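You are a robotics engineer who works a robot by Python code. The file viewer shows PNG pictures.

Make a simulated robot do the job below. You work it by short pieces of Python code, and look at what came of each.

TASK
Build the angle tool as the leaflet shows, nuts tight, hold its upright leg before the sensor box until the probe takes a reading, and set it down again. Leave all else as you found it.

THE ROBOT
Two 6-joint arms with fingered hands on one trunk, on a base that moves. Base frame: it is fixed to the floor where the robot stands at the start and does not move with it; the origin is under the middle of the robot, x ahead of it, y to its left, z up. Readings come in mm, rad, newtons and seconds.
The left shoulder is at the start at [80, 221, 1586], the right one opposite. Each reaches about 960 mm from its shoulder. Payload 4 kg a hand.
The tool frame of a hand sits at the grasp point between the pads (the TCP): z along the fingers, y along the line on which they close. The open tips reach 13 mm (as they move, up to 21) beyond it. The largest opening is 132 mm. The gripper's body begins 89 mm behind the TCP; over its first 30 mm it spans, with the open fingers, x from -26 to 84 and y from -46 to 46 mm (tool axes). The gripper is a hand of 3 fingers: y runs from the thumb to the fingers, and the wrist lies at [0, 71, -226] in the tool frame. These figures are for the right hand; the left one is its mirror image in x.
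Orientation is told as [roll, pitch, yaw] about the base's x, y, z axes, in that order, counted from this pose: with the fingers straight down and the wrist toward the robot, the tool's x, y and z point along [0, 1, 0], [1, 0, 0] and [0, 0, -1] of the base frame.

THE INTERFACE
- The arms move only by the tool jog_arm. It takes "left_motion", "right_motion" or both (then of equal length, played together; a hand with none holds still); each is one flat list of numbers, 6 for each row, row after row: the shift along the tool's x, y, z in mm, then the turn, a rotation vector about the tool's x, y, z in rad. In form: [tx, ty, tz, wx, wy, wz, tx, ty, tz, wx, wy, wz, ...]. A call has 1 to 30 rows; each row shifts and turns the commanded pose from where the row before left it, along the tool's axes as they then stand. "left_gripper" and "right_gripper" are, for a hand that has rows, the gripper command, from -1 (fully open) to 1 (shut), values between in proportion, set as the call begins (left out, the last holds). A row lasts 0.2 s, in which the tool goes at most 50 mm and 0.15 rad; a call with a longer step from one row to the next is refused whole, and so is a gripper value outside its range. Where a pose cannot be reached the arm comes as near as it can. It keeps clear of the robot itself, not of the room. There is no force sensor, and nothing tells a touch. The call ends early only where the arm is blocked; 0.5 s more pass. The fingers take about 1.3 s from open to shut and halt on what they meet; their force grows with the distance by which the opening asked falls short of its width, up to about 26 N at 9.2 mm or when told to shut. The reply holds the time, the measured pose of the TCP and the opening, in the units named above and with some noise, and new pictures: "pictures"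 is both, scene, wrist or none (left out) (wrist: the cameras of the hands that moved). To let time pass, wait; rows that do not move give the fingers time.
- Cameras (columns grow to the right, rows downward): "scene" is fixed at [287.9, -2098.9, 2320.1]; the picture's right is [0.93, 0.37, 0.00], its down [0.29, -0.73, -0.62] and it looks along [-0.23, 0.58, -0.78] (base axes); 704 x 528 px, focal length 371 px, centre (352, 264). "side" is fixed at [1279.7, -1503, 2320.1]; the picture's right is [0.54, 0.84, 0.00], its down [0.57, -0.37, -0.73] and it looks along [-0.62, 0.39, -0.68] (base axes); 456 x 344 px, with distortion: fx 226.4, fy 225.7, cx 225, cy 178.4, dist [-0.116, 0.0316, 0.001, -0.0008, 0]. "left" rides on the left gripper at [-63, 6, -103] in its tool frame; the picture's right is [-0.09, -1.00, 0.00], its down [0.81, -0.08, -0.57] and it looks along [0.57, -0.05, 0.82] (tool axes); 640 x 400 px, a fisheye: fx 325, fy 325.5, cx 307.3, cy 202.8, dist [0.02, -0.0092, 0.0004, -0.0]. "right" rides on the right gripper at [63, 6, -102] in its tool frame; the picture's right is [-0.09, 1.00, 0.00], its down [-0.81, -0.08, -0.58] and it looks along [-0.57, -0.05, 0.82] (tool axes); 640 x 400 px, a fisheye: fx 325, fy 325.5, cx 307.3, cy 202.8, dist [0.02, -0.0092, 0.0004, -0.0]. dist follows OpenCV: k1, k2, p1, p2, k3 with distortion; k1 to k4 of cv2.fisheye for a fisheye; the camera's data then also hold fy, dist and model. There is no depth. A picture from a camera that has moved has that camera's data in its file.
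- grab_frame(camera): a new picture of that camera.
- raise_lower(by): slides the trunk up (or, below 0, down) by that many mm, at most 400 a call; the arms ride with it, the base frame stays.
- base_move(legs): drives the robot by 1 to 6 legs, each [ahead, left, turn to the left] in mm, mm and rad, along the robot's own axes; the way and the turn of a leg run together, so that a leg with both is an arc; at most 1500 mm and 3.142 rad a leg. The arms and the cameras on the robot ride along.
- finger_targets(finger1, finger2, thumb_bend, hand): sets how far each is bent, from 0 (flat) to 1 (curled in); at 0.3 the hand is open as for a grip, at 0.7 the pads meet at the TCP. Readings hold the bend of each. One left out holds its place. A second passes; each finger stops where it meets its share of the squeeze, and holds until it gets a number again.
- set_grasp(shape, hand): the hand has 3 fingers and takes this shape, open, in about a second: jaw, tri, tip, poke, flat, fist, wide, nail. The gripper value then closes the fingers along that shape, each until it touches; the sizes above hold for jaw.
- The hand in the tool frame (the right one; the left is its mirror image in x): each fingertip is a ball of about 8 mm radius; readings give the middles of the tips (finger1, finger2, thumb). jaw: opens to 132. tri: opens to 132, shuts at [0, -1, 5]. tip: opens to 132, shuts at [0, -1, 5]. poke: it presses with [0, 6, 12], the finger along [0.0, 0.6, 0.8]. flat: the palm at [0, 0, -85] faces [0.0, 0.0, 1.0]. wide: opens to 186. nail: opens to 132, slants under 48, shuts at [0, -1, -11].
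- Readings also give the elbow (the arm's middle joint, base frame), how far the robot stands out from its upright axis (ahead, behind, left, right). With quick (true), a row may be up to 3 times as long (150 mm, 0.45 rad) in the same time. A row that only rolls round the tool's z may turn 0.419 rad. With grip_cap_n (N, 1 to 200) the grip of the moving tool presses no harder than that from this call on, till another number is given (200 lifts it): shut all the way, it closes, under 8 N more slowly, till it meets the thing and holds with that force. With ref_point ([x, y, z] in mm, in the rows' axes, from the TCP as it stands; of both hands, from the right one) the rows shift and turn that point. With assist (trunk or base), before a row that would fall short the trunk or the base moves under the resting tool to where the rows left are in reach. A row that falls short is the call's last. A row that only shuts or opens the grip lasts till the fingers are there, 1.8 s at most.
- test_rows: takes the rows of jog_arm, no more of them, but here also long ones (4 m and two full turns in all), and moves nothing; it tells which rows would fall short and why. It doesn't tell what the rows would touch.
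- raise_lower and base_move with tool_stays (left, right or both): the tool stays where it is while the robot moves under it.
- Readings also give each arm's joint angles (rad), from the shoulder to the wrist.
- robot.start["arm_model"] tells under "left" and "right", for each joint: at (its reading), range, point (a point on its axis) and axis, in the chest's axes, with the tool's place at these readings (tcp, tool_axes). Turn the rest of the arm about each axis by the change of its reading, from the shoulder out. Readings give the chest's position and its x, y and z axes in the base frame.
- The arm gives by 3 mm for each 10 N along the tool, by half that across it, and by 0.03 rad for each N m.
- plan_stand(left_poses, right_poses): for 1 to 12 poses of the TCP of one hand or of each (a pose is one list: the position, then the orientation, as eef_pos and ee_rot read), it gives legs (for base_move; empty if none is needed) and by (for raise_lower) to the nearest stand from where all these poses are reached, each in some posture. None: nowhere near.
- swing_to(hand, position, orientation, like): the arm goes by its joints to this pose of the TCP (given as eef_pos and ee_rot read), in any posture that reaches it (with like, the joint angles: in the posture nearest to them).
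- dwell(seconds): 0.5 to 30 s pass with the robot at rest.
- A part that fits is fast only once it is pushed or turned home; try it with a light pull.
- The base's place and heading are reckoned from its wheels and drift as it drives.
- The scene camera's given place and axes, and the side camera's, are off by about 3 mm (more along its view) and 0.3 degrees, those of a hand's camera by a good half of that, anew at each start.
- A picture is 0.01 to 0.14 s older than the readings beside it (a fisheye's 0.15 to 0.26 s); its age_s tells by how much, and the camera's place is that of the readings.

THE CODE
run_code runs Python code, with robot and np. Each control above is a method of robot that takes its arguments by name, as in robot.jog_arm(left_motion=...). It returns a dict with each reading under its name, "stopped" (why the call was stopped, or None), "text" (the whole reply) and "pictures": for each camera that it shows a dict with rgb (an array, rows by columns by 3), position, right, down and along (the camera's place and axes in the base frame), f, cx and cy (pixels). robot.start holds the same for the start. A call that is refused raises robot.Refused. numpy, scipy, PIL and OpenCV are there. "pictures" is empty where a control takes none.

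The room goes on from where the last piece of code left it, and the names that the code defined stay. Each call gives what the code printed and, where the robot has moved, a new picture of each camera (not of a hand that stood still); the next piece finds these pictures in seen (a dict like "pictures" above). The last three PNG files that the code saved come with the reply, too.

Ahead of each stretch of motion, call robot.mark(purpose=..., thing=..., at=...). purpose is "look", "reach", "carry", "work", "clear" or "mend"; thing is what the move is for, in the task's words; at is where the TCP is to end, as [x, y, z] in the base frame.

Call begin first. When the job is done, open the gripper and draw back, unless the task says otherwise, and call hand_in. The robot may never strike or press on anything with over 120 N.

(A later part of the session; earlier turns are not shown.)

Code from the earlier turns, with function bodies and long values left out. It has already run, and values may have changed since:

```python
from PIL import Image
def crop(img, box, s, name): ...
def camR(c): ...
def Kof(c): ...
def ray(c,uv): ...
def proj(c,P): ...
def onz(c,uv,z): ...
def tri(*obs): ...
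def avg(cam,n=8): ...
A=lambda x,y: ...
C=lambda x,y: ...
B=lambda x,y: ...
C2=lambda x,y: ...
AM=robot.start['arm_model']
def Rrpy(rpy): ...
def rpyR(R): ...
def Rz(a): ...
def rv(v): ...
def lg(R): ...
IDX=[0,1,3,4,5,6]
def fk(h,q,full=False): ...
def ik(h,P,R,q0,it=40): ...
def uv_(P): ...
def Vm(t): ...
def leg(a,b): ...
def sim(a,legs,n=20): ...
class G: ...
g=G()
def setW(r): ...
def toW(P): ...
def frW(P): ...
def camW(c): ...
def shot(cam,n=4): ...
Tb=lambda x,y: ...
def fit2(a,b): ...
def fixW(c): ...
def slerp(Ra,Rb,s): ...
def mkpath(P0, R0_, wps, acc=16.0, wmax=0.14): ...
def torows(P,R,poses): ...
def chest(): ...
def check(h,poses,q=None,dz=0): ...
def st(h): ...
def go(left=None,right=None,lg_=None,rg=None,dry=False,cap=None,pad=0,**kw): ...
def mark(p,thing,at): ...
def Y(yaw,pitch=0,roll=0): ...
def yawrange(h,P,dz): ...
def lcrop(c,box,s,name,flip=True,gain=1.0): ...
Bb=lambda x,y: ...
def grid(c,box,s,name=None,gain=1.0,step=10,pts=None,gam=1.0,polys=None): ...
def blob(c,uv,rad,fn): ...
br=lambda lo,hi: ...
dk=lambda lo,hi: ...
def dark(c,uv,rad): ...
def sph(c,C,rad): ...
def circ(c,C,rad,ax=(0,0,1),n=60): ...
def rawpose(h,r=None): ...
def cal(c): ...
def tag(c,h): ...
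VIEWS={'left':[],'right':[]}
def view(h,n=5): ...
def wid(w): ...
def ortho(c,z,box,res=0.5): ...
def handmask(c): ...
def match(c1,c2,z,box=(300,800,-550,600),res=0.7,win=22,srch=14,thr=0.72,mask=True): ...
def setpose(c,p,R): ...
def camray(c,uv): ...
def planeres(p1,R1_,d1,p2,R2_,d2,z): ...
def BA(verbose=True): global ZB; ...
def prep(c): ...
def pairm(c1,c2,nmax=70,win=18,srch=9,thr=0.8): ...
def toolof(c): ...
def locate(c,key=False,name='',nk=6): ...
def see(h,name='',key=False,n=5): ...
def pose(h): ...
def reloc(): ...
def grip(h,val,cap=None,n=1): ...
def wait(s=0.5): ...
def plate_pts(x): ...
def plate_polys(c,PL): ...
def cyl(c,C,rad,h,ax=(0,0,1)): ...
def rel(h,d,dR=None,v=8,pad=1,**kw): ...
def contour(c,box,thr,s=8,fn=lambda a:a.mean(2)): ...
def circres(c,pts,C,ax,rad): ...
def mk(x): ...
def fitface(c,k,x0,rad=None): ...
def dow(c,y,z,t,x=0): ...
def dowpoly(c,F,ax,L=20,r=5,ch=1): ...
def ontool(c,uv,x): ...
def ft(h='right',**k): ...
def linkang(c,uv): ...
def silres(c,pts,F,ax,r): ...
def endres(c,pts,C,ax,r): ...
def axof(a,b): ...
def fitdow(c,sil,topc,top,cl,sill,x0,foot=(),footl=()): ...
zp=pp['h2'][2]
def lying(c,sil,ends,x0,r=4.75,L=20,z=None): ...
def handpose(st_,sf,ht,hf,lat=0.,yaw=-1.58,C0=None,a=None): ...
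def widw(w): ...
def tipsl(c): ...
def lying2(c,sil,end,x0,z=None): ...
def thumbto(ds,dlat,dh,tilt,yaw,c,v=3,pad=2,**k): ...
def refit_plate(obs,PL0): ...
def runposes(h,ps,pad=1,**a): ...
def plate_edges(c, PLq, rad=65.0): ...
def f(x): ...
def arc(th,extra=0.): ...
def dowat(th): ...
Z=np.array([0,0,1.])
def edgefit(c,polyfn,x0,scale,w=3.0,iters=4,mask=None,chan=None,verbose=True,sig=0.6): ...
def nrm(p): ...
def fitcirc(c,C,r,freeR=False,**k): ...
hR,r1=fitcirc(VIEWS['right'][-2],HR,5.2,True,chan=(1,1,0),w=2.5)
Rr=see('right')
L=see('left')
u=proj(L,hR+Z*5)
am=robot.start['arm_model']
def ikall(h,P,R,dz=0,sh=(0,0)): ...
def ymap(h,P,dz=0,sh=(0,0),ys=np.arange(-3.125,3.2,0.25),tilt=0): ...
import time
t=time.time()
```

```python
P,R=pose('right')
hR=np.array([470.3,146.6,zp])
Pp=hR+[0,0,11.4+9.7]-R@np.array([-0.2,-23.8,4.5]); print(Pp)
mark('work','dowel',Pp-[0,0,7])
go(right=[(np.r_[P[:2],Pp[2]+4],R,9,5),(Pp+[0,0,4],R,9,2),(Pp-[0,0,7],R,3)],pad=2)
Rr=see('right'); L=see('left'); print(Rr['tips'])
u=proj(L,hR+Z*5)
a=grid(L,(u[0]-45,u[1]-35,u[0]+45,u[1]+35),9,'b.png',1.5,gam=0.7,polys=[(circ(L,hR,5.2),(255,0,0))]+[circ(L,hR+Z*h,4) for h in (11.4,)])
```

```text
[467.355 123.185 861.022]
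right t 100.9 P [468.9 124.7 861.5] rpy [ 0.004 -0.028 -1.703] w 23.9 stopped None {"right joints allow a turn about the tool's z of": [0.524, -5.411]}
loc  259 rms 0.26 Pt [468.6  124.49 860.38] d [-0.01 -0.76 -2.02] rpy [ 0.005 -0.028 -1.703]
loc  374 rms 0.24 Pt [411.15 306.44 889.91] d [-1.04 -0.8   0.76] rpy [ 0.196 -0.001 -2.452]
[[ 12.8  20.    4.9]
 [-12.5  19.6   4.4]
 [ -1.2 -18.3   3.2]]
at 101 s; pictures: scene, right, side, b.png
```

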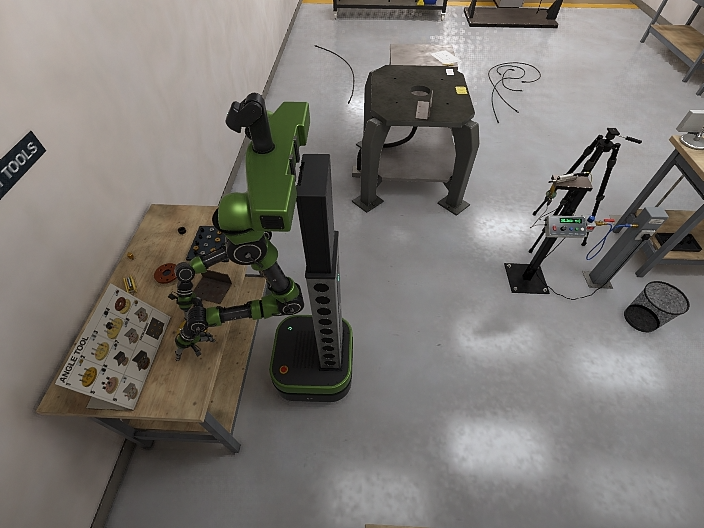

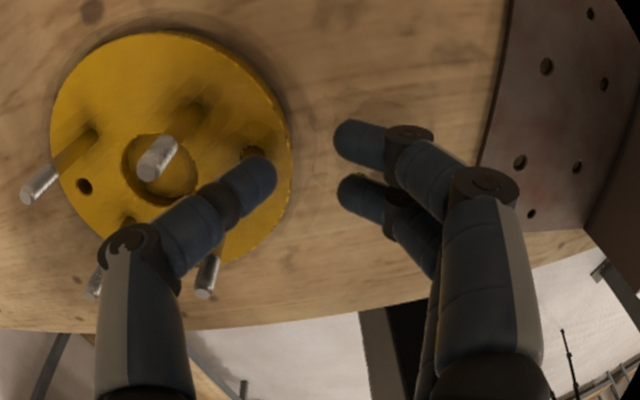

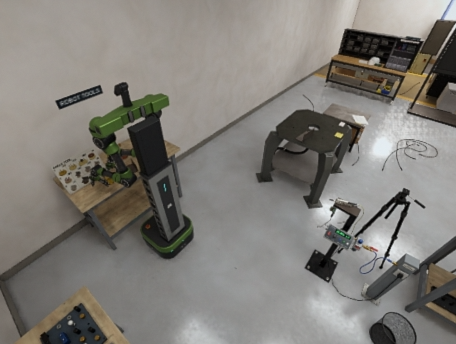

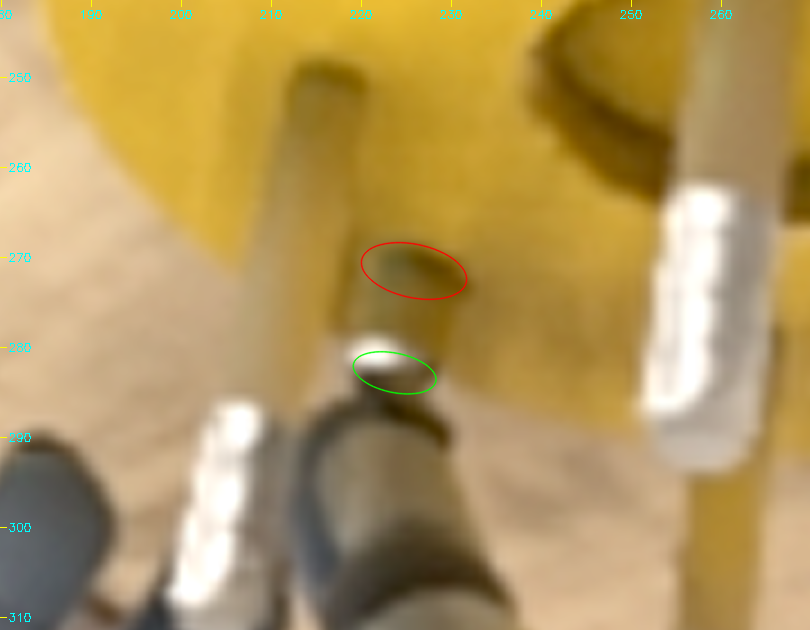

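```python
for h in ('right','left'):
    for i,c in enumerate(VIEWS[h]):
        print(h,i,c.get('t'),c.get('name'),np.round(c.get('Pt',c['P']),1),rpyR(c['R']).round(2),np.round(c['tips'],1).tolist() if h=='right' and 'tips' in c else '')
```

```text
right 0 None RC0 [ 605.9 -309.2  987.8] [-0.  0. -0.] 
right 1 None R1 [ 442.  -237.9 1017.9] [ 0.  -0.  -1.6] 
right 2 None R2 [ 441.1 -237.5  908.8] [ 0.  -0.  -1.6] 
right 3 26.3 R3 [ 440.5 -238.7  858.1] [ 0.   0.  -1.6] [[12.9, 20.4, 6.1], [-11.7, 19.9, 5.6], [-0.5, -21.1, 4.5]]
right 4 27.9 R4 [ 440.7 -240.5  851.7] [ 0.   0.  -1.6] [[11.8, 10.7, 4.6], [-12.2, 11.0, 4.2], [0.1, -11.6, 4.3]]
right 5 28.4 R4 [ 441.  -240.3  851.9] [ 0.   0.  -1.6] [[12.1, 6.8, 5.0], [-12.3, 6.9, 5.1], [-0.3, -8.0, 4.5]]
right 6 29.4 R5 [ 440.4 -240.3  856.6] [-0.   -0.   -1.61] [[12.7, 3.5, 2.6], [-12.6, 3.7, 4.6], [-0.7, -5.0, 1.8]]
right 7 33.8 R6 [ 440.1 -241.4  868. ] [-0.    0.   -1.61] [[11.5, 19.3, -10.6], [-11.6, 19.4, -11.4], [0.4, -20.3, -12.8]]
right 8 35.0 R7 [ 442.2 -238.3  837. ] [-0.   0.  -1.6] [[11.5, 19.3, -10.6], [-12.0, 18.6, -11.5], [-0.1, -19.9, -11.4]]
right 9 37.4 R8 [ 441.8 -238.7  834.1] [-0.  -0.  -1.6] [[11.5, 5.8, -12.3], [-11.9, 7.0, -10.4], [-0.6, -8.2, -13.7]]
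right 10 38.3 R9 [ 442.8 -238.9  839.6] [-0.   0.  -1.6] [[11.5, 5.8, -12.3], [-11.9, 7.0, -10.4], [-0.6, -8.2, -13.7]]
right 11 42.5 R10 [470.5 156.7 864.1] [-0.01 -0.01 -1.69] [[12.1, 4.5, -11.0], [-11.3, 5.3, -12.1], [0.3, -6.3, -12.1]]
right 12 43.7 R11 [471.4 157.5 845.1] [ 0.    0.   -1.69] [[12.1, 4.5, -11.0], [-11.3, 5.3, -12.1], [0.3, -6.3, -12.1]]
right 13 45.1 R12 [470.3 156.8 834.8] [ 0.    0.   -1.69] [[11.8, 3.6, -12.1], [-12.1, 4.3, -11.9], [-0.2, -5.4, -13.6]]
right 14 46.3 R13 [471.7 161.1 833.6] [-0.    0.   -1.69] [[11.8, 3.6, -12.1], [-12.1, 4.3, -11.9], [-0.3, -5.6, -14.3]]
right 15 48.5 R14 [471.4 161.5 833.6] [-0.    0.   -1.69] [[11.5, 18.4, -10.0], [-11.6, 18.7, -10.0], [0.0, -20.0, -11.5]]
right 16 51.4 R15 [473.7 178.5 861.1] [ 0.    0.   -1.69] [[11.9, 27.5, -8.2], [-12.0, 28.0, -7.6], [-0.6, -23.8, -7.1]]
right 17 52.3 R16 [473.7 178.6 861.1] [ 0.    0.   -1.69] [[11.6, 34.9, -5.8], [-12.2, 35.6, -6.3], [0.1, -28.9, -2.9]]
right 18 54.1 R17 [473.7 178.6 861.1] [ 0.    0.   -1.69] [[11.9, 43.3, -4.1], [-12.5, 42.9, -3.8], [0.1, -38.5, 2.0]]
right 19 55.9 R18 [473.7 178.5 861.1] [ 0.    0.   -1.69] [[12.2, 50.7, -2.1], [-12.3, 51.7, -2.6], [0.2, -45.1, 4.3]]
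right 20 58.1 R19 [476.8 202.5 855.1] [-0.    0.   -1.68] [[12.0, 55.2, -0.9], [-12.1, 56.1, -0.7], [-0.1, -47.7, 6.3]]
right 21 61.1 R20 [476.7 203.3 855.2] [-0.    0.   -1.68] [[12.3, 53.5, 2.1], [-12.1, 54.1, 5.1], [0.2, -63.7, 6.8]]
right 22 62.4 R21 [476.7 203.3 855.2] [-0.    0.   -1.68] [[13.0, 59.0, 3.7], [-12.0, 58.8, 6.7], [0.7, -69.4, 4.6]]
right 23 64.1 R22 [476.5 210.  850. ] [ 0.   -0.05 -1.68] [[11.6, 63.1, 3.8], [-12.5, 61.7, 5.4], [0.0, -78.2, 3.2]]
right 24 64.6 R23 [476.6 210.1 850. ] [ 0.   -0.05 -1.68] [[11.7, 62.9, 2.5], [-12.5, 61.2, 5.1], [0.0, -78.2, 3.2]]
right 25 65.1 None [475.7 211.7 851.2] [ 0.   -0.05 -1.68] [[11.3, 61.9, 3.1], [-11.6, 59.1, 6.0], [0.0, -78.2, 3.2]]
right 26 65.8 None [475.8 211.8 851.1] [ 0.   -0.05 -1.68] [[11.9, 63.9, 3.1], [-11.8, 62.6, 5.3], [0.0, -78.2, 3.2]]
right 27 66.4 None [475.6 211.8 851.2] [ 0.   -0.05 -1.68] [[11.7, 62.0, 4.1], [-12.1, 59.6, 6.7], [0.0, -78.2, 3.2]]
right 28 69.4 R24 [477.8 212.7 858. ] [-0.    0.06 -1.69] [[12.1, 61.9, 3.3], [-12.3, 60.7, 5.1], [0.0, -78.2, 3.2]]
right 29 70.5 R25 [478.7 214.5 860.1] [-0.    0.06 -1.69] [[11.3, 57.0, 6.6], [-12.0, 56.7, 6.9], [-0.4, -60.3, 5.5]]
right 30 71.4 R26 [478.6 214.5 860.1] [-0.    0.06 -1.69] [[11.9, 63.9, 5.1], [-12.3, 63.3, 6.6], [0.4, -64.8, 4.6]]
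right 31 72.8 R27 [478.6 221.6 881. ] [ 0.    0.   -1.69] [[11.9, 63.9, 5.1], [-12.3, 63.3, 6.6], [0.4, -64.8, 4.6]]
right 32 75.6 R28 [470.4 149.6 883.5] [-0.01 -0.01 -1.68] [[12.2, 102.0, -12.8], [-12.5, 102.4, -11.6], [-0.4, -103.0, -14.3]]
right 33 77.8 R29 [469.  151.5 848.9] [ 0.    0.13 -1.55] [[11.9, 38.8, 5.4], [-11.7, 40.5, 6.1], [-0.3, -39.6, 3.9]]
right 34 79.1 R30 [468.9 150.7 846.7] [ 0.    0.12 -1.55] [[11.9, 23.9, 3.8], [-12.1, 24.6, 4.9], [0.4, -23.1, 3.2]]
right 35 81.1 R31 [471.1 141.8 845.5] [-0.    0.19 -1.53] [[11.8, 26.1, 5.2], [-11.9, 26.2, 5.1], [0.1, -27.8, 3.7]]
right 36 82.7 R32 [470.9 134.8 848.3] [ 0.    0.34 -1.53] [[11.8, 26.1, 5.2], [-11.9, 26.2, 5.1], [0.1, -27.8, 3.7]]
right 37 84.1 R33 [471.6 125.8 852.4] [ 0.    0.49 -1.52] [[11.8, 26.1, 5.2], [-11.9, 26.2, 5.1], [-0.3, -25.8, 4.6]]
right 38 85.5  [472.7 120.1 850.8] [-0.01  0.56 -1.53] [[11.8, 26.1, 5.2], [-11.9, 26.2, 5.1], [0.0, -26.9, 4.2]]
right 39 86.7  [472.2 115.5 850.6] [-0.01  0.59 -1.53] [[11.8, 26.1, 5.2], [-11.9, 26.2, 5.1], [0.0, -26.9, 4.2]]
right 40 88.2  [470.9 117.6 859.7] [-0.01  0.59 -1.53] [[11.8, 26.1, 5.2], [-11.9, 26.2, 5.1], [0.1, -26.3, 4.0]]
right 41 90.1  [463.6 135.7 856.7] [ 0.   -0.05 -1.7 ] [[11.5, 20.8, 4.8], [-11.7, 20.9, 5.4], [-0.9, -23.0, 3.7]]
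right 42 90.9  [464.6 134.4 854.2] [ 0.   -0.04 -1.7 ] [[11.5, 20.8, 4.8], [-11.7, 20.9, 5.4], [-0.9, -23.0, 3.7]]
right 43 93.3  [464.4 134.1 854.3] [ 0.   -0.04 -1.7 ] [[11.4, 8.7, 4.5], [-11.8, 3.5, 2.4], [0.3, -9.7, 3.5]]
right 44 94.6  [465.  148.1 857.8] [-0.   -0.05 -1.7 ] [[11.4, 8.7, 4.5], [-11.8, 3.5, 2.4], [0.3, -9.7, 3.5]]
right 45 95.9  [466.2 147.8 849.9] [ 0.   -0.04 -1.7 ] [[11.4, 8.7, 4.5], [-11.8, 3.5, 2.4], [-0.8, -10.2, 3.7]]
right 46 98.3  [466.3 149.3 850.7] [ 0.   -0.04 -1.7 ] [[12.8, 20.0, 4.9], [-12.5, 19.6, 4.4], [-0.1, -23.0, 5.5]]
right 47 100.9  [468.6 124.5 860.4] [ 0.   -0.03 -1.7 ] [[12.8, 20.0, 4.9], [-12.5, 19.6, 4.4], [-1.2, -18.3, 3.2]]
left 0 None L1 [ 546.2  398.2 1032.1] [ 0.3   0.   -1.57] 
left 1 None L2 [ 564.7  216.2 1018. ] [ 0.26  0.01 -1.57] 
left 2 None L3 [396.5 324.7 997.1] [ 0.01  0.   -2.45] 
left 3 None L4 [396.8 324.2 888.8] [ 0.   -0.   -2.45] 
left 4 26.3 L5 [411.8 306.1 891.1] [ 0.2  -0.   -2.45] 
left 5 42.5 L6 [411.7 306.6 889.8] [ 0.2  -0.   -2.45] 
left 6 43.7 L7 [411.9 306.7 889.7] [ 0.2  -0.   -2.45] 
left 7 45.1 L8 [411.7 306.5 889.8] [ 0.2  -0.   -2.45] 
left 8 46.3 L9 [411.8 306.7 889.8] [ 0.2  -0.   -2.45] 
left 9 48.5 L10 [411.8 306.6 889.8] [ 0.2  -0.   -2.45] 
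left 10 51.4 L11 [411.8 306.7 889.8] [ 0.2  -0.   -2.45] 
left 11 52.3 L12 [411.8 306.7 889.7] [ 0.2  -0.   -2.45] 
left 12 54.1 L13 [411.8 306.7 889.7] [ 0.2  -0.   -2.45] 
left 13 55.9 L14 [411.8 306.7 889.7] [ 0.2  -0.   -2.45] 
left 14 58.1 L15 [411.9 306.9 889.6] [ 0.2  -0.   -2.45] 
left 15 61.1 L16 [411.8 306.7 889.8] [ 0.2  -0.   -2.45] 
left 16 62.4 L17 [411.8 306.7 889.7] [ 0.2  -0.   -2.45] 
left 17 64.1 L18 [411.7 306.7 889.8] [ 0.2  -0.   -2.45] 
left 18 64.6 L19 [411.8 306.7 889.7] [ 0.2  -0.   -2.45] 
left 19 69.4 L20 [411.8 306.7 889.7] [ 0.2  -0.   -2.45] 
left 20 70.5 L21 [411.8 306.7 889.7] [ 0.2  -0.   -2.45] 
left 21 71.4 L22 [411.8 306.7 889.7] [ 0.2  -0.   -2.45] 
left 22 72.8 L23 [411.8 306.8 889.7] [ 0.2  -0.   -2.45] 
left 23 75.6 L24 [411.8 306.6 889.8] [ 0.2  -0.   -2.45] 
left 24 77.8 L25 [411.7 306.5 889.8] [ 0.2  -0.   -2.45] 
left 25 79.1 L26 [411.8 306.5 889.8] [ 0.2  -0.   -2.45] 
left 26 81.1 L27 [411.7 306.7 889.7] [ 0.2  -0.   -2.45] 
left 27 82.7 L28 [411.7 306.6 889.8] [ 0.2  -0.   -2.45] 
left 28 84.1 L29 [411.7 306.3 889.9] [ 0.2  -0.   -2.45] 
left 29 85.5  [411.7 306.3 889.9] [ 0.2  -0.   -2.45] 
left 30 86.7  [411.6 306.4 889.8] [ 0.2  -0.   -2.45] 
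left 31 88.2  [411.7 306.3 890. ] [ 0.19 -0.   -2.45] 
left 32 90.1  [411.8 306.5 889.8] [ 0.2  -0.   -2.45] 
left 33 94.6  [411.8 306.6 889.7] [ 0.2  -0.   -2.45] 
left 34 95.9  [411.6 306.6 889.8] [ 0.2  -0.   -2.45] 
left 35 98.3  [411.7 306.8 889.7] [ 0.2  -0.   -2.45] 
left 36 100.9  [411.2 306.4 889.9] [ 0.2  -0.   -2.45]
at 101 s; pictures: none, as the robot has not moved
```

```python
V=VIEWS['right']
def tile(ims,n):
    H=max(i.shape[0] for i in ims); W_=max(i.shape[1] for i in ims)
    ims=[np.pad(i,((0,H-i.shape[0]),(0,W_-i.shape[1]),(0,0))) for i in ims]
    while len(ims)%n: ims.append(np.zeros_like(ims[0]))
    return np.vstack([np.hstack(ims[k:k+n]) for k in range(0,len(ims),n)])
def save(a,n): Image.fromarray(a).save(n)
ims=[grid(V[i],(240,120,380,250),3.2,None,1.6,gam=0.7,step=20) for i in (4,5,6,8,9,10)]
save(tile(ims,3),'a.png')
grid(V[2],(0,0,640,400),2,'b.png',1.3,gam=0.8,step=50)
grid(V[1],(160,0,640,300),2.7,'c.png',1.3,gam=0.8,step=50)
```

```text
at 101 s; pictures: a.png, b.png, c.png
```

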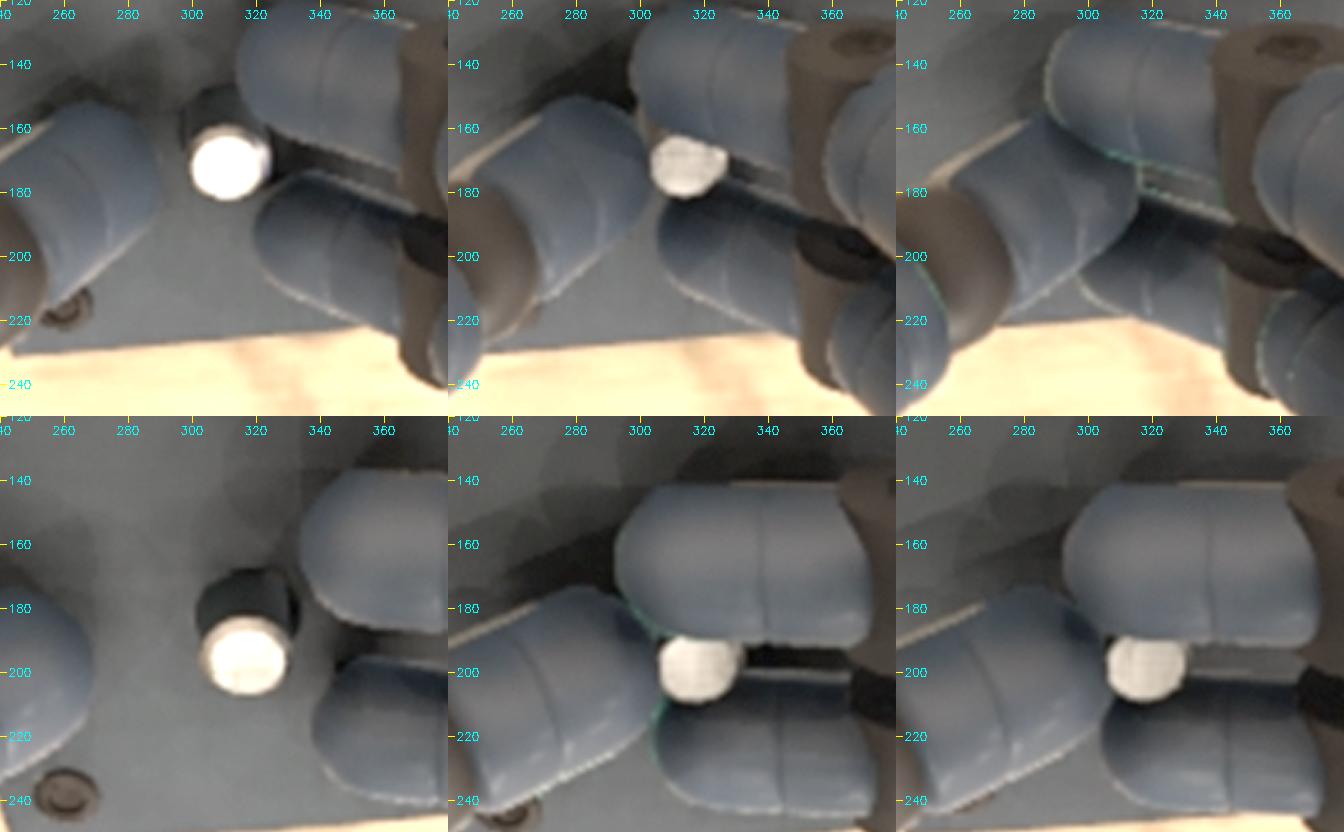

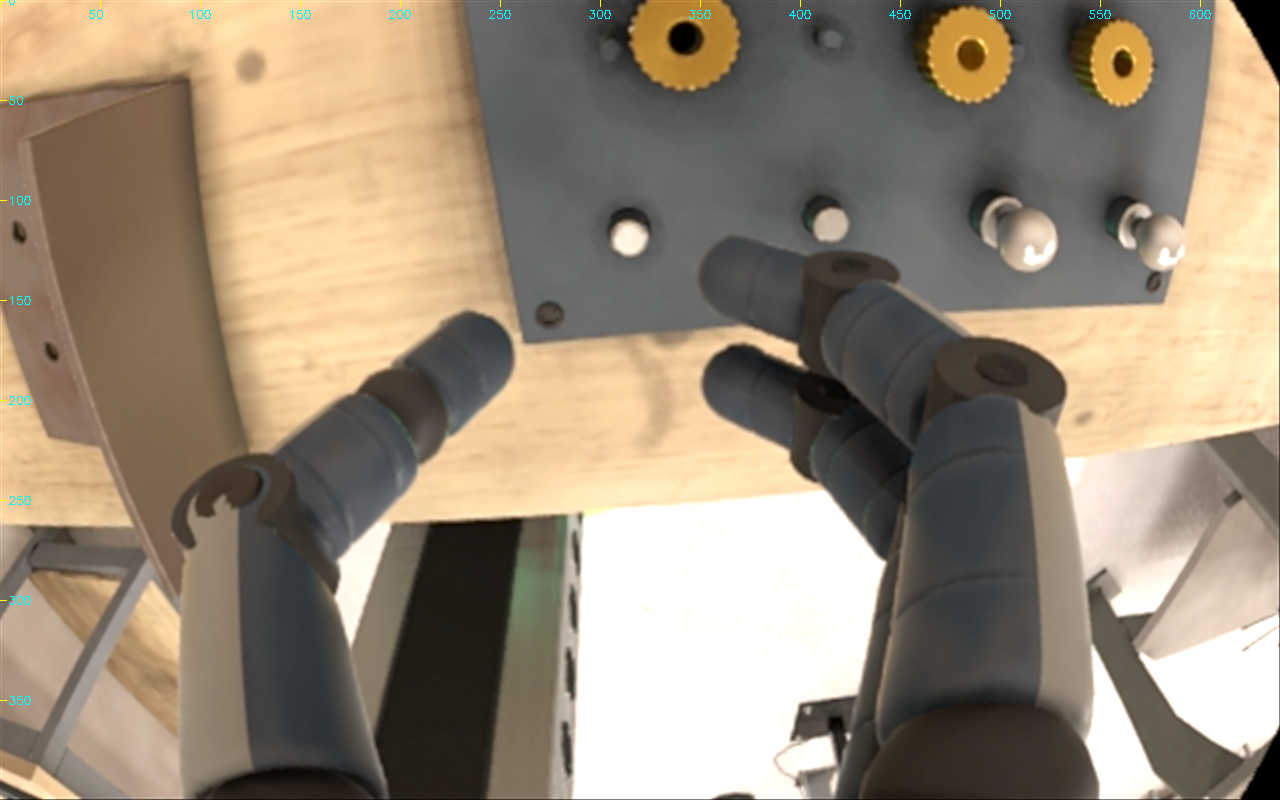

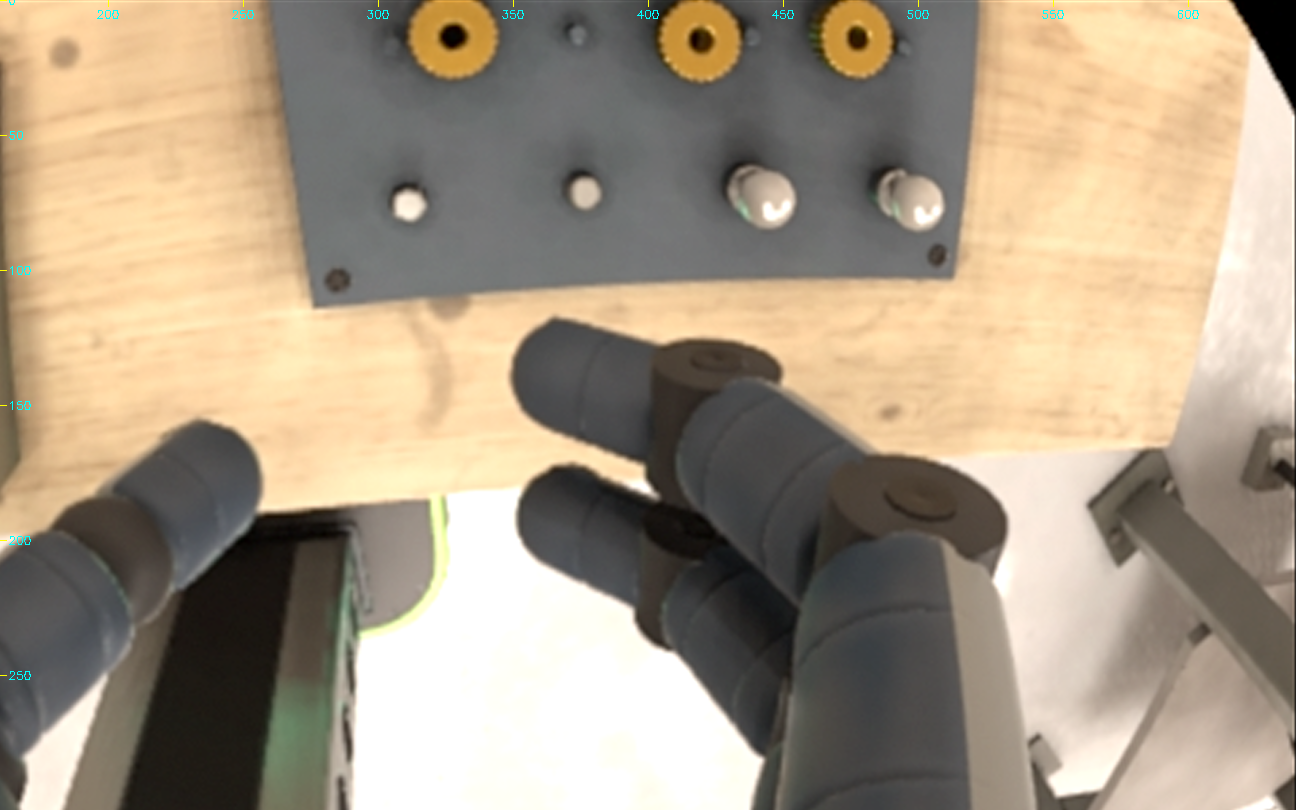

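```python
def segd(a,b,c,d):
    s=np.linspace(0,1,12)[:,None]; A=a+(b-a)*s; B=c+(d-c)*s
    return np.linalg.norm(A[:,None]-B[None],axis=2).min()
def caps(h,q,dz=0,sh=(0,0),w=132):
    c,Rc=chest(); c=c+[sh[0],sh[1],dz]; P,R,pts,axs=fk(h,q,True); P=c+Rc@P; R=Rc@R; pts=c+pts@Rc.T; sx=1 if h=='right' else -1
    T=lambda *v:P+R@np.array([sx*v[0],v[1],v[2]],float)
    wy=w/2+9; ky=max(55,wy)
    return [(pts[1],pts[2],60),(pts[2],pts[4],50),(pts[4],T(0,0,-150),48),(T(0,0,-150),T(0,0,-105),48),(T(60,6,-115),T(40,6,-140),28),(T(0,30,-100),T(0,ky,-45),24),(T(0,ky,-45),T(0,wy,3),22),(T(0,-30,-100),T(0,-ky,-45),14),(T(0,-ky,-45),T(0,-wy,3),11)]
def armgap(qr,ql,wr=30,wl=132,**k):
    return min((round(segd(a,b,c,d)-r-s),i,j) for i,(a,b,r) in enumerate(caps('right',qr,w=wr,**k)) for j,(c,d,s) in enumerate(caps('left',ql,w=wl,**k)))
def sol(h,P,R,br=None,dz=0,sh=(0,0)):
    o=[(q,m) for q,m in ikall(h,P,R,dz,sh) if q[5]<0 and q[3]>0 and (br is None or q[6]*br>0)]
    return max(o,key=lambda t:t[1]) if o else (None,-9)
qr,m=sol('right',[481,247,850],Y(2.88)); print(qr.round(2),m)
print('now',armgap(qr,g.r['left_joint angles']))
for yaw,tl,P in ((-2.6,0.5,(410,335,890)),(-2.7,0.6,(430,335,885)),(-2.7,0.7,(430,335,885)),(-2.8,0.6,(450,335,885)),(-2.6,0.7,(420,335,880)),(-2.7,0.5,(430,345,890))):
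    R=Y(yaw)@rv([0,tl,0]); ql,m=sol('left',P,R)
    if ql is None: print('none'); continue
    cam=np.array(P)+R@np.array([-63,6,-103]); d=np.array([476,194,860])-cam; dl=R.T@d
    print(yaw,tl,P,ql.round(2),round(m,2),armgap(qr,ql),'cam',cam.round(),'dist',np.linalg.norm(d).round(),'ang x %.2f y %.2f'%(np.arctan2(dl[0],dl[2])-0.61,dl[1]/np.linalg.norm(dl)), 'z',R[:,2].round(2))
print(pose('left')[1].T@(np.array([476,194,860])-L['position']))
D2,_=tri((V[1],(376,70.5)),(V[2],(415,110.5))); print(D2,_, onz(V[1],(376,70.5),847),onz(V[2],(415,110.5),847))
```

```text
[-0.97  0.75  0.    0.47 -0.75 -1.09 -1.6 ] 0.4373121417798753
now (-26, 1, 2)
-2.6 0.5 (410, 335, 890) [ 0.68 -0.28  0.    1.91  0.56 -0.99  3.04] -0.04 (43, 5, 6) cam [351. 422. 950.] dist 275.0 ang x 0.13 y 0.04 z [ 0.25 -0.41 -0.88]
-2.7 0.6 (430, 335, 885) [ 0.71 -0.2   0.    1.79  0.74 -1.06  2.91] 0.1 (31, 5, 6) cam [377. 432. 934.] dist 268.0 ang x 0.08 y 0.05 z [ 0.24 -0.51 -0.83]
-2.7 0.7 (430, 335, 885) [ 0.77 -0.18  0.    1.73  0.86 -1.09  2.85] 0.15 (31, 5, 6) cam [376. 436. 923.] dist 269.0 ang x 0.02 y 0.05 z [ 0.28 -0.58 -0.76]
-2.8 0.6 (450, 335, 885) [ 0.68 -0.12  0.    1.72  0.76 -1.11  2.85] 0.15 (22, 5, 6) cam [407. 437. 934.] dist 263.0 ang x 0.07 y 0.06 z [ 0.19 -0.53 -0.83]
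-2.6 0.7 (420, 335, 880) [ 0.78 -0.24  0.    1.77  0.84 -1.01  2.9 ] 0.1 (35, 5, 6) cam [356. 430. 918.] dist 271.0 ang x 0.04 y 0.07 z [ 0.33 -0.55 -0.76]
-2.7 0.5 (430, 345, 890) [ 0.68 -0.19  0.    1.84  0.62 -1.06  2.95] 0.05 (37, 5, 6) cam [380. 437. 950.] dist 277.0 ang x 0.13 y 0.06 z [ 0.2  -0.43 -0.88]
[184.298  17.314 157.571]
[ 440.413 -298.815  845.528] [0.2, 0.2] [ 440.621 -298.397  847.   ] [ 441.085 -298.488  847.   ]
at 101 s; pictures: none, as the robot has not moved
```

```python
c0,Rc0=chest()
def ikW(h,P,R,q0,dz=0): 
    c,Rc=chest(); return ik(h,Rc.T@(np.array(P,float)-c-[0,0,dz]),Rc.T@R,q0)
res=[]
for yaw in (-2.6,-2.45,-2.3,-2.15):
  for tl in (0.2,0.35,0.5):
    for P in ((400,350,885),(430,350,885),(460,350,885),(430,380,885),(460,380,885),(400,380,885)):
        R=Y(yaw)@rv([0,tl,0]); ql,e,m=ikW('left',P,R,g.r['left_joint angles'])
        if e>1e-3 or m<0.08: continue
        cam=np.array(P)+R@np.array([-63,6,-103]); d=np.array([476,194,860])-cam; dl=R.T@d
        res.append((np.linalg.norm(d).round(),yaw,tl,P,round(m,2),armgap(qr,ql),'ang x %.2f y %.2f'%(np.arctan2(dl[0],dl[2])-0.61,dl[1]/np.linalg.norm(dl))))
for r_ in sorted(res):
    if r_[5][0]>5: print(r_)
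def turnpath(P0,R0,P1,yaw1,pit,bump,n=30,back=0,lead=0.12):
    y0=rpyR(R0)[2]; E0=Y(y0).T@R0; out=[]
    for s in np.linspace(0,1,n+1)[1:]:
        e=s*s*(3-2*s); u=0.25*e+0.75*s; k=np.sin(np.pi*u)**2
        ee=np.clip((s-lead)/(1-lead),0,1); ee=ee*ee*(3-2*ee)
        P=P0+(P1-P0)*ee+np.array([-back*k,0,bump*np.sin(np.pi*s)**0.8])
        out.append((P,Y(y0+(yaw1-y0)*u,-pit*k)@slerp(E0,np.eye(3),min(1,3*s))))
    return out
P,R=pose('right')
for pit in (0.2,0.3,0.4,0.5):
    ps=turnpath(np.array([468,124,915.]),R,np.array([445.7,-295.4,895]),2.1,pit,40)
    print(pit,check('right',ps))
```

```text
(np.float64(266.0), -2.3, 0.35, (430, 350, 885), np.float64(0.34), (12, 5, 6), 'ang x 0.20 y 0.30')
(np.float64(269.0), -2.3, 0.5, (430, 350, 885), np.float64(0.2), (12, 5, 6), 'ang x 0.12 y 0.30')
(np.float64(270.0), -2.45, 0.35, (430, 350, 885), np.float64(0.09), (23, 5, 6), 'ang x 0.22 y 0.21')
(np.float64(272.0), -2.15, 0.35, (460, 380, 885), np.float64(0.54), (11, 5, 6), 'ang x 0.17 y 0.52')
(np.float64(275.0), -2.3, 0.2, (400, 350, 885), np.float64(0.4), (7, 1, 2), 'ang x 0.32 y 0.22')
(np.float64(275.0), -2.15, 0.5, (460, 380, 885), np.float64(0.43), (11, 5, 6), 'ang x 0.09 y 0.51')
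(np.float64(276.0), -2.15, 0.35, (400, 350, 885), np.float64(0.54), (28, 1, 2), 'ang x 0.22 y 0.30')
(np.float64(277.0), -2.45, 0.2, (400, 350, 885), np.float64(0.16), (13, 1, 2), 'ang x 0.34 y 0.13')
(np.float64(279.0), -2.3, 0.35, (460, 380, 885), np.float64(0.29), (20, 5, 6), 'ang x 0.20 y 0.44')
(np.float64(280.0), -2.45, 0.2, (460, 380, 885), np.float64(0.16), (14, 1, 1), 'ang x 0.31 y 0.36')
(np.float64(280.0), -2.3, 0.35, (400, 350, 885), np.float64(0.27), (34, 1, 2), 'ang x 0.24 y 0.21')
(np.float64(280.0), -2.15, 0.5, (400, 350, 885), np.float64(0.39), (27, 5, 6), 'ang x 0.14 y 0.30')
(np.float64(283.0), -2.3, 0.5, (460, 380, 885), np.float64(0.17), (19, 5, 6), 'ang x 0.12 y 0.43')
(np.float64(284.0), -2.15, 0.35, (430, 380, 885), np.float64(0.48), (22, 5, 6), 'ang x 0.21 y 0.44')
(np.float64(285.0), -2.3, 0.2, (430, 380, 885), np.float64(0.33), (16, 1, 1), 'ang x 0.32 y 0.36')
(np.float64(285.0), -2.3, 0.5, (400, 350, 885), np.float64(0.1), (38, 5, 6), 'ang x 0.15 y 0.21')
(np.float64(288.0), -2.15, 0.5, (430, 380, 885), np.float64(0.35), (22, 5, 6), 'ang x 0.13 y 0.43')
(np.float64(289.0), -2.45, 0.2, (430, 380, 885), np.float64(0.11), (26, 1, 2), 'ang x 0.34 y 0.27')
(np.float64(290.0), -2.3, 0.35, (430, 380, 885), np.float64(0.23), (33, 5, 6), 'ang x 0.23 y 0.35')
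(np.float64(293.0), -2.15, 0.2, (400, 380, 885), np.float64(0.51), (23, 1, 1), 'ang x 0.33 y 0.37')
(np.float64(295.0), -2.3, 0.5, (430, 380, 885), np.float64(0.09), (33, 5, 6), 'ang x 0.15 y 0.35')
(np.float64(298.0), -2.3, 0.2, (400, 380, 885), np.float64(0.28), (31, 1, 2), 'ang x 0.35 y 0.28')
(np.float64(299.0), -2.15, 0.35, (400, 380, 885), np.float64(0.41), (43, 5, 6), 'ang x 0.24 y 0.36')
(np.float64(303.0), -2.15, 0.5, (400, 380, 885), np.float64(0.25), (42, 5, 6), 'ang x 0.16 y 0.36')
(np.float64(304.0), -2.3, 0.35, (400, 380, 885), np.float64(0.15), (54, 5, 6), 'ang x 0.26 y 0.27')
0.2 {'margin': np.float64(-0.39), 'err': np.float64(0.0), 'dq': np.float64(0.25), 'q': array([ 0.03, -0.13,  0.  ,  1.87, -0.59, -1.36, -2.13])}
0.3 {'margin': np.float64(-0.32), 'err': np.float64(0.0), 'dq': np.float64(0.23), 'q': array([ 0.03, -0.13,  0.  ,  1.87, -0.59, -1.36, -2.13])}
0.4 {'margin': np.float64(-0.24), 'err': np.float64(0.0), 'dq': np.float64(0.22), 'q': array([ 0.03, -0.13,  0.  ,  1.87, -0.59, -1.36, -2.13])}
0.5 {'margin': np.float64(-0.16), 'err': np.float64(0.0), 'dq': np.float64(0.22), 'q': array([ 0.03, -0.13,  0.  ,  1.87, -0.59, -1.36, -2.13])}
at 101 s; pictures: none, as the robot has not moved
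```

```python
for pit,back,bump in ((0.5,-80,20),(0.6,-60,20),(0.45,-130,20),(0.7,-60,20),(0.6,-110,20)):
    ps=turnpath(np.array([468,124,915.]),R,np.array([445.7,-295.4,895]),2.1,pit,bump,back=back)
    print(pit,back,check('right',ps))
print(np.array([p for p,_ in ps]).round()[::3])
```

```text
0.5 -80 {'margin': np.float64(-0.05), 'err': np.float64(0.0), 'dq': np.float64(0.2), 'q': array([ 0.03, -0.13,  0.  ,  1.87, -0.59, -1.36, -2.13])}
0.6 -60 {'margin': np.float64(0.01), 'err': np.float64(0.0), 'dq': np.float64(0.2), 'q': array([ 0.03, -0.13,  0.  ,  1.87, -0.59, -1.36, -2.13])}
0.45 -130 {'margin': np.float64(-0.04), 'err': np.float64(0.0), 'dq': np.float64(0.19), 'q': array([ 0.03, -0.13,  0.  ,  1.87, -0.59, -1.36, -2.13])}
0.7 -60 {'margin': np.float64(0.09), 'err': np.float64(0.0), 'dq': np.float64(0.2), 'q': array([ 0.03, -0.13,  0.  ,  1.87, -0.59, -1.36, -2.13])}
0.6 -110 {'margin': np.float64(0.04), 'err': np.float64(0.0), 'dq': np.float64(0.19), 'q': array([ 0.03, -0.13,  0.  ,  1.87, -0.59, -1.36, -2.13])}
[[ 469.  124.  918.]
 [ 481.  124.  925.]
 [ 508.  105.  929.]
 [ 541.   62.  930.]
 [ 566.    2.  929.]
 [ 566.  -67.  926.]
 [ 542. -138.  921.]
 [ 503. -203.  915.]
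 [ 469. -256.  908.]
 [ 449. -289.  901.]]
at 101 s; pictures: none, as the robot has not moved
```

```python
def timed(P0,R0,dense,vmax=45,wmax=0.142,acc=0.22):
    D=[(P0,R0)]+list(dense)
    ds=np.array([max(np.linalg.norm(D[k+1][0]-D[k][0])/vmax,np.linalg.norm(lg(D[k+1][1]@D[k][1].T))/wmax,1e-7) for k in range(len(D)-1)])
    v=np.ones(len(D)); v[0]=0.12; v[-1]=0.1
    for k in range(1,len(v)): v[k]=min(v[k],np.sqrt(v[k-1]**2+2*acc*ds[k-1]))
    for k in range(len(v)-2,-1,-1): v[k]=min(v[k],np.sqrt(v[k+1]**2+2*acc*ds[k]))
    T=np.r_[0,np.cumsum(2*ds/(v[1:]+v[:-1]))]; N=int(np.ceil(T[-1])); out=[]
    for t in np.linspace(0,T[-1],N+1)[1:]:
        k=min(np.searchsorted(T,t)-1,len(D)-2); s=(t-T[k])/max(T[k+1]-T[k],1e-12)
        out.append((D[k][0]*(1-s)+D[k+1][0]*s,slerp(D[k][1],D[k+1][1],s)))
    return out
def play(paths,pad=1,**kw):
    """paths: hand -> (P0,R0,poses)"""
    rows={h:torows(*p) for h,p in paths.items()}; n=max(len(x) for x in rows.values())+pad
    for h in rows: rows[h]=np.r_[rows[h],np.zeros((n-len(rows[h]),6))]
    for k in range(0,n,30):
        a={h+'_motion':[round(float(x),5) for x in rows[h][k:k+30].ravel()] for h in rows}
        g.r=robot.jog_arm(**a,**kw)
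        if g.r['stopped']: break
    for h in rows: st(h)
Pc=Pp-[0,0,7]+[1.0,1.0,0]; Rc_=Y(-1.703)@rv([-0.04,0,0])
D2=np.array([440.7,-298.6,847.]); Rd=Y(2.1); Pd=np.r_[(D2-Rd@np.array([6.2,0,0]))[:2],890.]
up=[(Pc+[0,0,z],Rc_) for z in np.linspace(0,52,14)[1:]]
tp=turnpath(Pc+[0,0,52],Rc_,Pd,2.1,0.7,35,n=120,back=-60,lead=0.05)
ps=timed(Pc,Rc_,up+tp); print(len(ps),check('right',ps))
PLo=np.array([408,352,886.]); RLo=Y(-2.3)@rv([0,0.35,0])
Pl,Rl=pose('left'); pl=mkpath(Pl,Rl,[(PLo,RLo,12)]); print(len(pl),check('left',pl))
rows=torows(Pc,Rc_,ps)
print(robot.test_rows(right_motion=[float(x) for x in rows[:30].ravel()])['text'][:600])
```

```text
34 {'margin': np.float64(0.09), 'err': np.float64(0.0), 'dq': np.float64(0.18), 'q': array([ 0.03, -0.13,  0.  ,  1.85, -0.59, -1.35, -2.12])}
5 {'margin': np.float64(0.28), 'err': np.float64(0.0), 'dq': np.float64(0.05), 'q': array([ 0.53, -0.33,  0.  ,  1.97,  0.07, -0.89, -2.72])}
every row is in reach
right fingertips at the last pose, as now bent (base frame): [[-788.0, -1136.0, 897.0], [-809.0, -1148.0, 898.0], [-818.0, -1108.0, 900.0]]
at 101 s; pictures: scene, side
```

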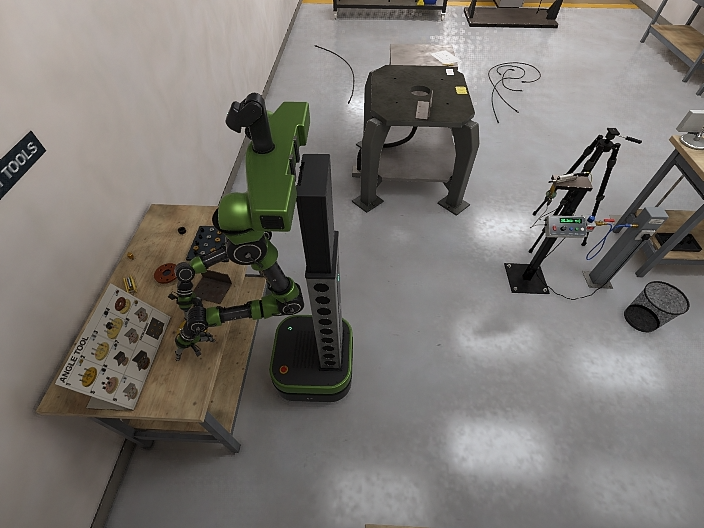

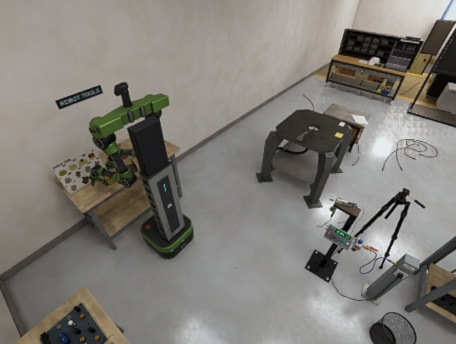

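```python
Pd1=Pd+[2,6,15]
tp=turnpath(Pc+[0,0,52],Rc_,Pd1,1.55,0.72,28,n=120,back=-60,lead=0.05)
ps=timed(Pc,Rc_,up+tp,wmax=0.146); print(len(ps),check('right',ps))
if len(ps)<=30 and check('right',ps)['margin']>0.03:
    mark('reach','dowel',Pd1)
    play({'right':(Pc,Rc_,ps),'left':(Pl,Rl,pl)},pad=0)
    g.r=robot.set_grasp(shape='nail',hand='right')
    Rr=see('right','T1',key=True); L=see('left','LO',key=True)
    u=proj(Rr,D2)
    a=grid(Rr,(u[0]-45,u[1]-35,u[0]+45,u[1]+35),9,'a.png',1.2,gam=0.7,polys=dowpoly(Rr,D2-20*Z,Z))
```

```text
30 {'margin': np.float64(-0.06), 'err': np.float64(0.0), 'dq': np.float64(0.19), 'q': array([-0.01, -0.02,  0.  ,  1.79, -0.71, -1.74, -1.68])}
at 101 s; pictures: none, as the robot has not moved
```

```python
best=None
for pit,back,ye in ((0.75,-110,1.7),(0.8,-110,1.6),(0.72,-90,1.85),(0.8,-130,1.55),(0.85,-80,1.55)):
    tp=turnpath(Pc+[0,0,52],Rc_,Pd1,ye,pit,28,n=120,back=back,lead=0.1)
    ps=timed(Pc,Rc_,up+tp,wmax=0.148,acc=0.35); ck=check('right',ps); print(pit,back,ye,len(ps),ck)
    if len(ps)<=30 and ck['margin']>0.04 and best is None: best=ps
if best is not None:
    mark('reach','dowel',Pd1)
    play({'right':(Pc,Rc_,best),'left':(Pl,Rl,pl)},pad=0)
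    g.r=robot.set_grasp(shape='nail',hand='right')
    Rr=see('right','T1',key=True); L=see('left','LO',key=True)
    u=proj(Rr,D2)
    a=grid(Rr,(u[0]-45,u[1]-35,u[0]+45,u[1]+35),9,'a.png',1.2,gam=0.7,polys=dowpoly(Rr,D2-20*Z,Z))
```

```text
0.75 -110 1.7 29 {'margin': np.float64(0.0), 'err': np.float64(0.0), 'dq': np.float64(0.19), 'q': array([-0.01, -0.05,  0.  ,  1.82, -0.69, -1.65, -1.79])}
0.8 -110 1.6 29 {'margin': np.float64(-0.01), 'err': np.float64(0.0), 'dq': np.float64(0.19), 'q': array([-0.01, -0.03,  0.  ,  1.8 , -0.71, -1.71, -1.72])}
0.72 -90 1.85 30 {'margin': np.float64(0.03), 'err': np.float64(0.0), 'dq': np.float64(0.19), 'q': array([-0.01, -0.08,  0.  ,  1.85, -0.67, -1.55, -1.91])}
0.8 -130 1.55 29 {'margin': np.float64(-0.02), 'err': np.float64(0.0), 'dq': np.float64(0.19), 'q': array([-0.01, -0.02,  0.  ,  1.79, -0.71, -1.74, -1.68])}
0.85 -80 1.55 29 {'margin': np.float64(-0.02), 'err': np.float64(0.0), 'dq': np.float64(0.19), 'q': array([-0.01, -0.02,  0.  ,  1.79, -0.71, -1.74, -1.68])}
at 101 s; pictures: none, as the robot has not moved
```

```python
def turnpath(P0,R0,P1,yaw1,pit,bump,n=120,back=0,lead=0.12,pk=0.5,ex=1.3,E1=np.eye(3)):
    y0=rpyR(R0)[2]; E0=Y(y0).T@R0; out=[]
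    for s in np.linspace(0,1,n+1)[1:]:
        u=s; k=np.sin(np.pi*u**(np.log(0.5)/np.log(pk)))**ex if s<1 else 0.
        ee=np.clip((s-lead)/(1-lead),0,1); ee=ee*ee*(3-2*ee)
        P=P0+(P1-P0)*ee+np.array([-back*k,0,bump*abs(np.sin(np.pi*s))**0.8])
        out.append((P,Y(y0+(yaw1-y0)*u,-pit*k)@slerp(slerp(E0,np.eye(3),min(1,3*s)),E1,max(0,3*s-2))))
    return out
best=None
for pit,back,ye,pk in ((0.65,-80,1.8,0.58),(0.7,-80,1.8,0.58),(0.7,-100,1.7,0.6),(0.75,-100,1.7,0.62)):
    tp=turnpath(Pc+[0,0,52],Rc_,Pd1,ye,pit,28,back=back,lead=0.1,pk=pk)
    ps=timed(Pc,Rc_,up+tp,wmax=0.148,acc=0.35); ck=check('right',ps); print(pit,back,ye,len(ps),ck)
    if len(ps)<=30 and ck['margin']>0.04 and best is None: best=ps
if best is not None:
    mark('reach','dowel',Pd1)
    play({'right':(Pc,Rc_,best),'left':(Pl,Rl,pl)},pad=0)
    g.r=robot.set_grasp(shape='nail',hand='right')
    Rr=see('right','T1',key=True); L=see('left','LO',key=True)
    u=proj(Rr,D2)
    a=grid(Rr,(u[0]-45,u[1]-35,u[0]+45,u[1]+35),9,'a.png',1.2,gam=0.7,polys=dowpoly(Rr,D2-20*Z,Z))
```

```text
0.65 -80 1.8 29 {'margin': np.float64(0.09), 'err': np.float64(0.0), 'dq': np.float64(0.19), 'q': array([-0.01, -0.07,  0.  ,  1.84, -0.68, -1.58, -1.87])}
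0.7 -80 1.8 30 {'margin': np.float64(0.14), 'err': np.float64(0.0), 'dq': np.float64(0.18), 'q': array([-0.01, -0.07,  0.  ,  1.84, -0.68, -1.58, -1.87])}
0.7 -100 1.7 29 {'margin': np.float64(0.15), 'err': np.float64(0.0), 'dq': np.float64(0.18), 'q': array([-0.01, -0.05,  0.  ,  1.82, -0.69, -1.65, -1.79])}
0.75 -100 1.7 29 {'margin': np.float64(0.15), 'err': np.float64(0.0), 'dq': np.float64(0.18), 'q': array([-0.01, -0.05,  0.  ,  1.82, -0.69, -1.65, -1.79])}
right t 107.3 P [ 448.3 -292.9  905.8] rpy [-0.002  0.002  1.802] w 24.6 stopped None {"left joints allow a turn about the tool's z of": [0.175, -1.745], "right joints allow a turn about the tool's z of": [0.698, -1.047]}
left t 107.3 P [409.1 351.4 886.6] rpy [ 0.351 -0.001 -2.307] w 131.7 stopped None {"left joints allow a turn about the tool's z of": [0.175, -1.745], "right joints allow a turn about the tool's z of": [0.698, -1.047]}
loc T1 229 rms 0.34 Pt [ 449.43 -292.19  905.82] d [ 1.69  0.27 -0.64] rpy [-0.003  0.004  1.801]
loc LO 395 rms 0.25 Pt [409.63 351.08 886.38] d [-0.23 -0.84 -0.86] rpy [ 0.351 -0.001 -2.306]
at 108 s; pictures: scene, right, left, side, a.png
```

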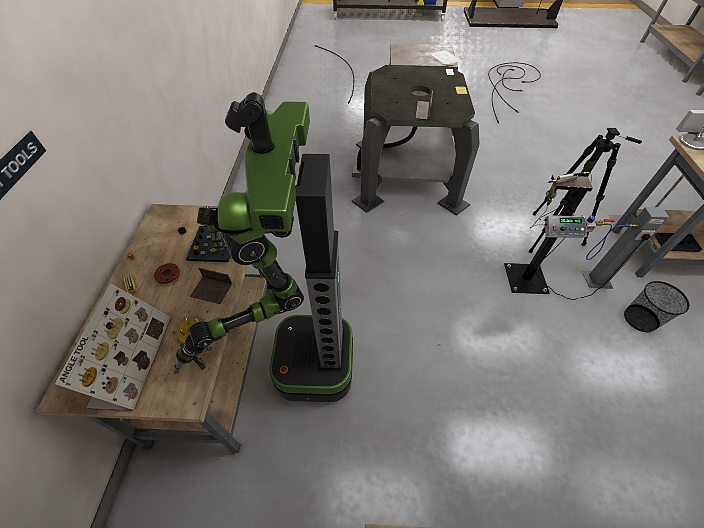

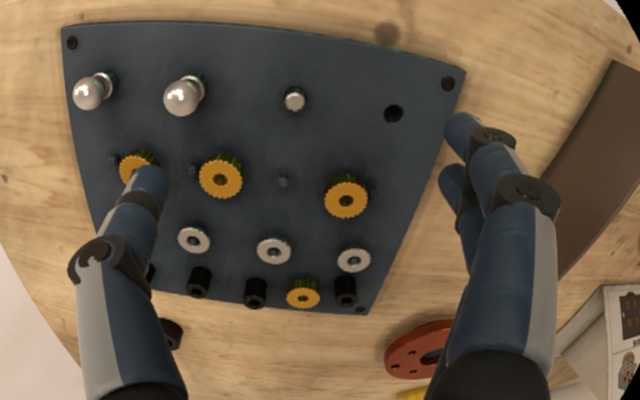

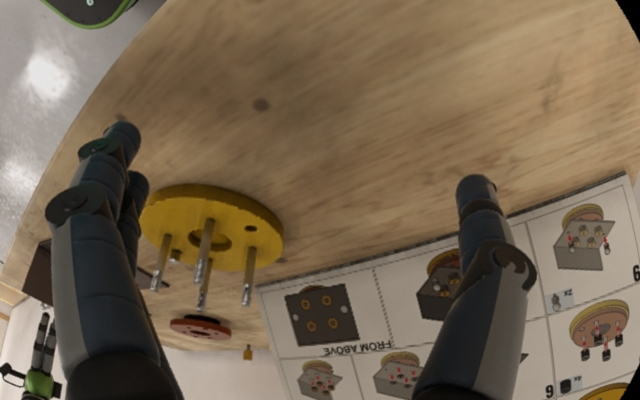

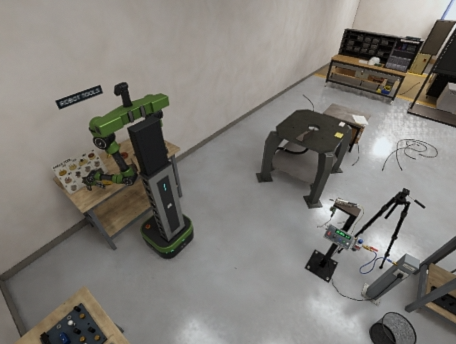

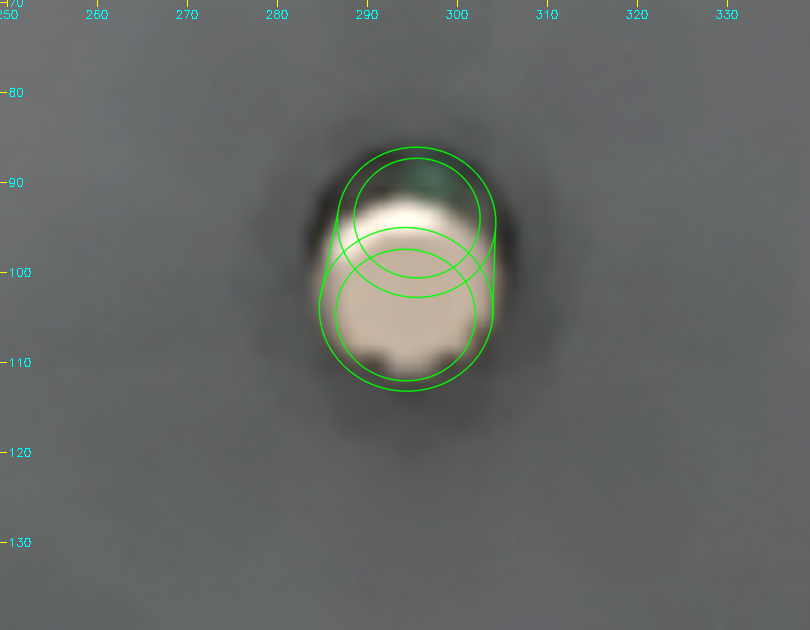

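```python
T1=Rr; V=VIEWS['right']
print(tri((T1,(294.4,102.6)),(V[1],(376,70.5)),(V[2],(415,110.5))))
print('screw',tri((T1,(447.5,83)),(V[1],(285,103.5)),(V[2],(274.7,157))))
ims=[grid(V[2],(395,90,435,130),10,None,1.0),grid(V[1],(356,50,396,90),10,None,1.0),grid(T1,(275,80,315,120),10,None,1.0)]
save(tile(ims,3),'a.png')
grid(T1,(90,130,400,330),4,'b.png',1.6,gam=0.75,step=20)
grid(V[0],(100,0,540,300),3,'c.png',1.3,gam=0.8,step=20)
```

```text
(array([ 440.255, -298.803,  845.142]), [0.2, 0.1, 0.3])
screw (array([ 416.485, -216.462,  837.264]), [0.4, 0.2, 0.2])
at 108 s; pictures: a.png, b.png, c.png
```

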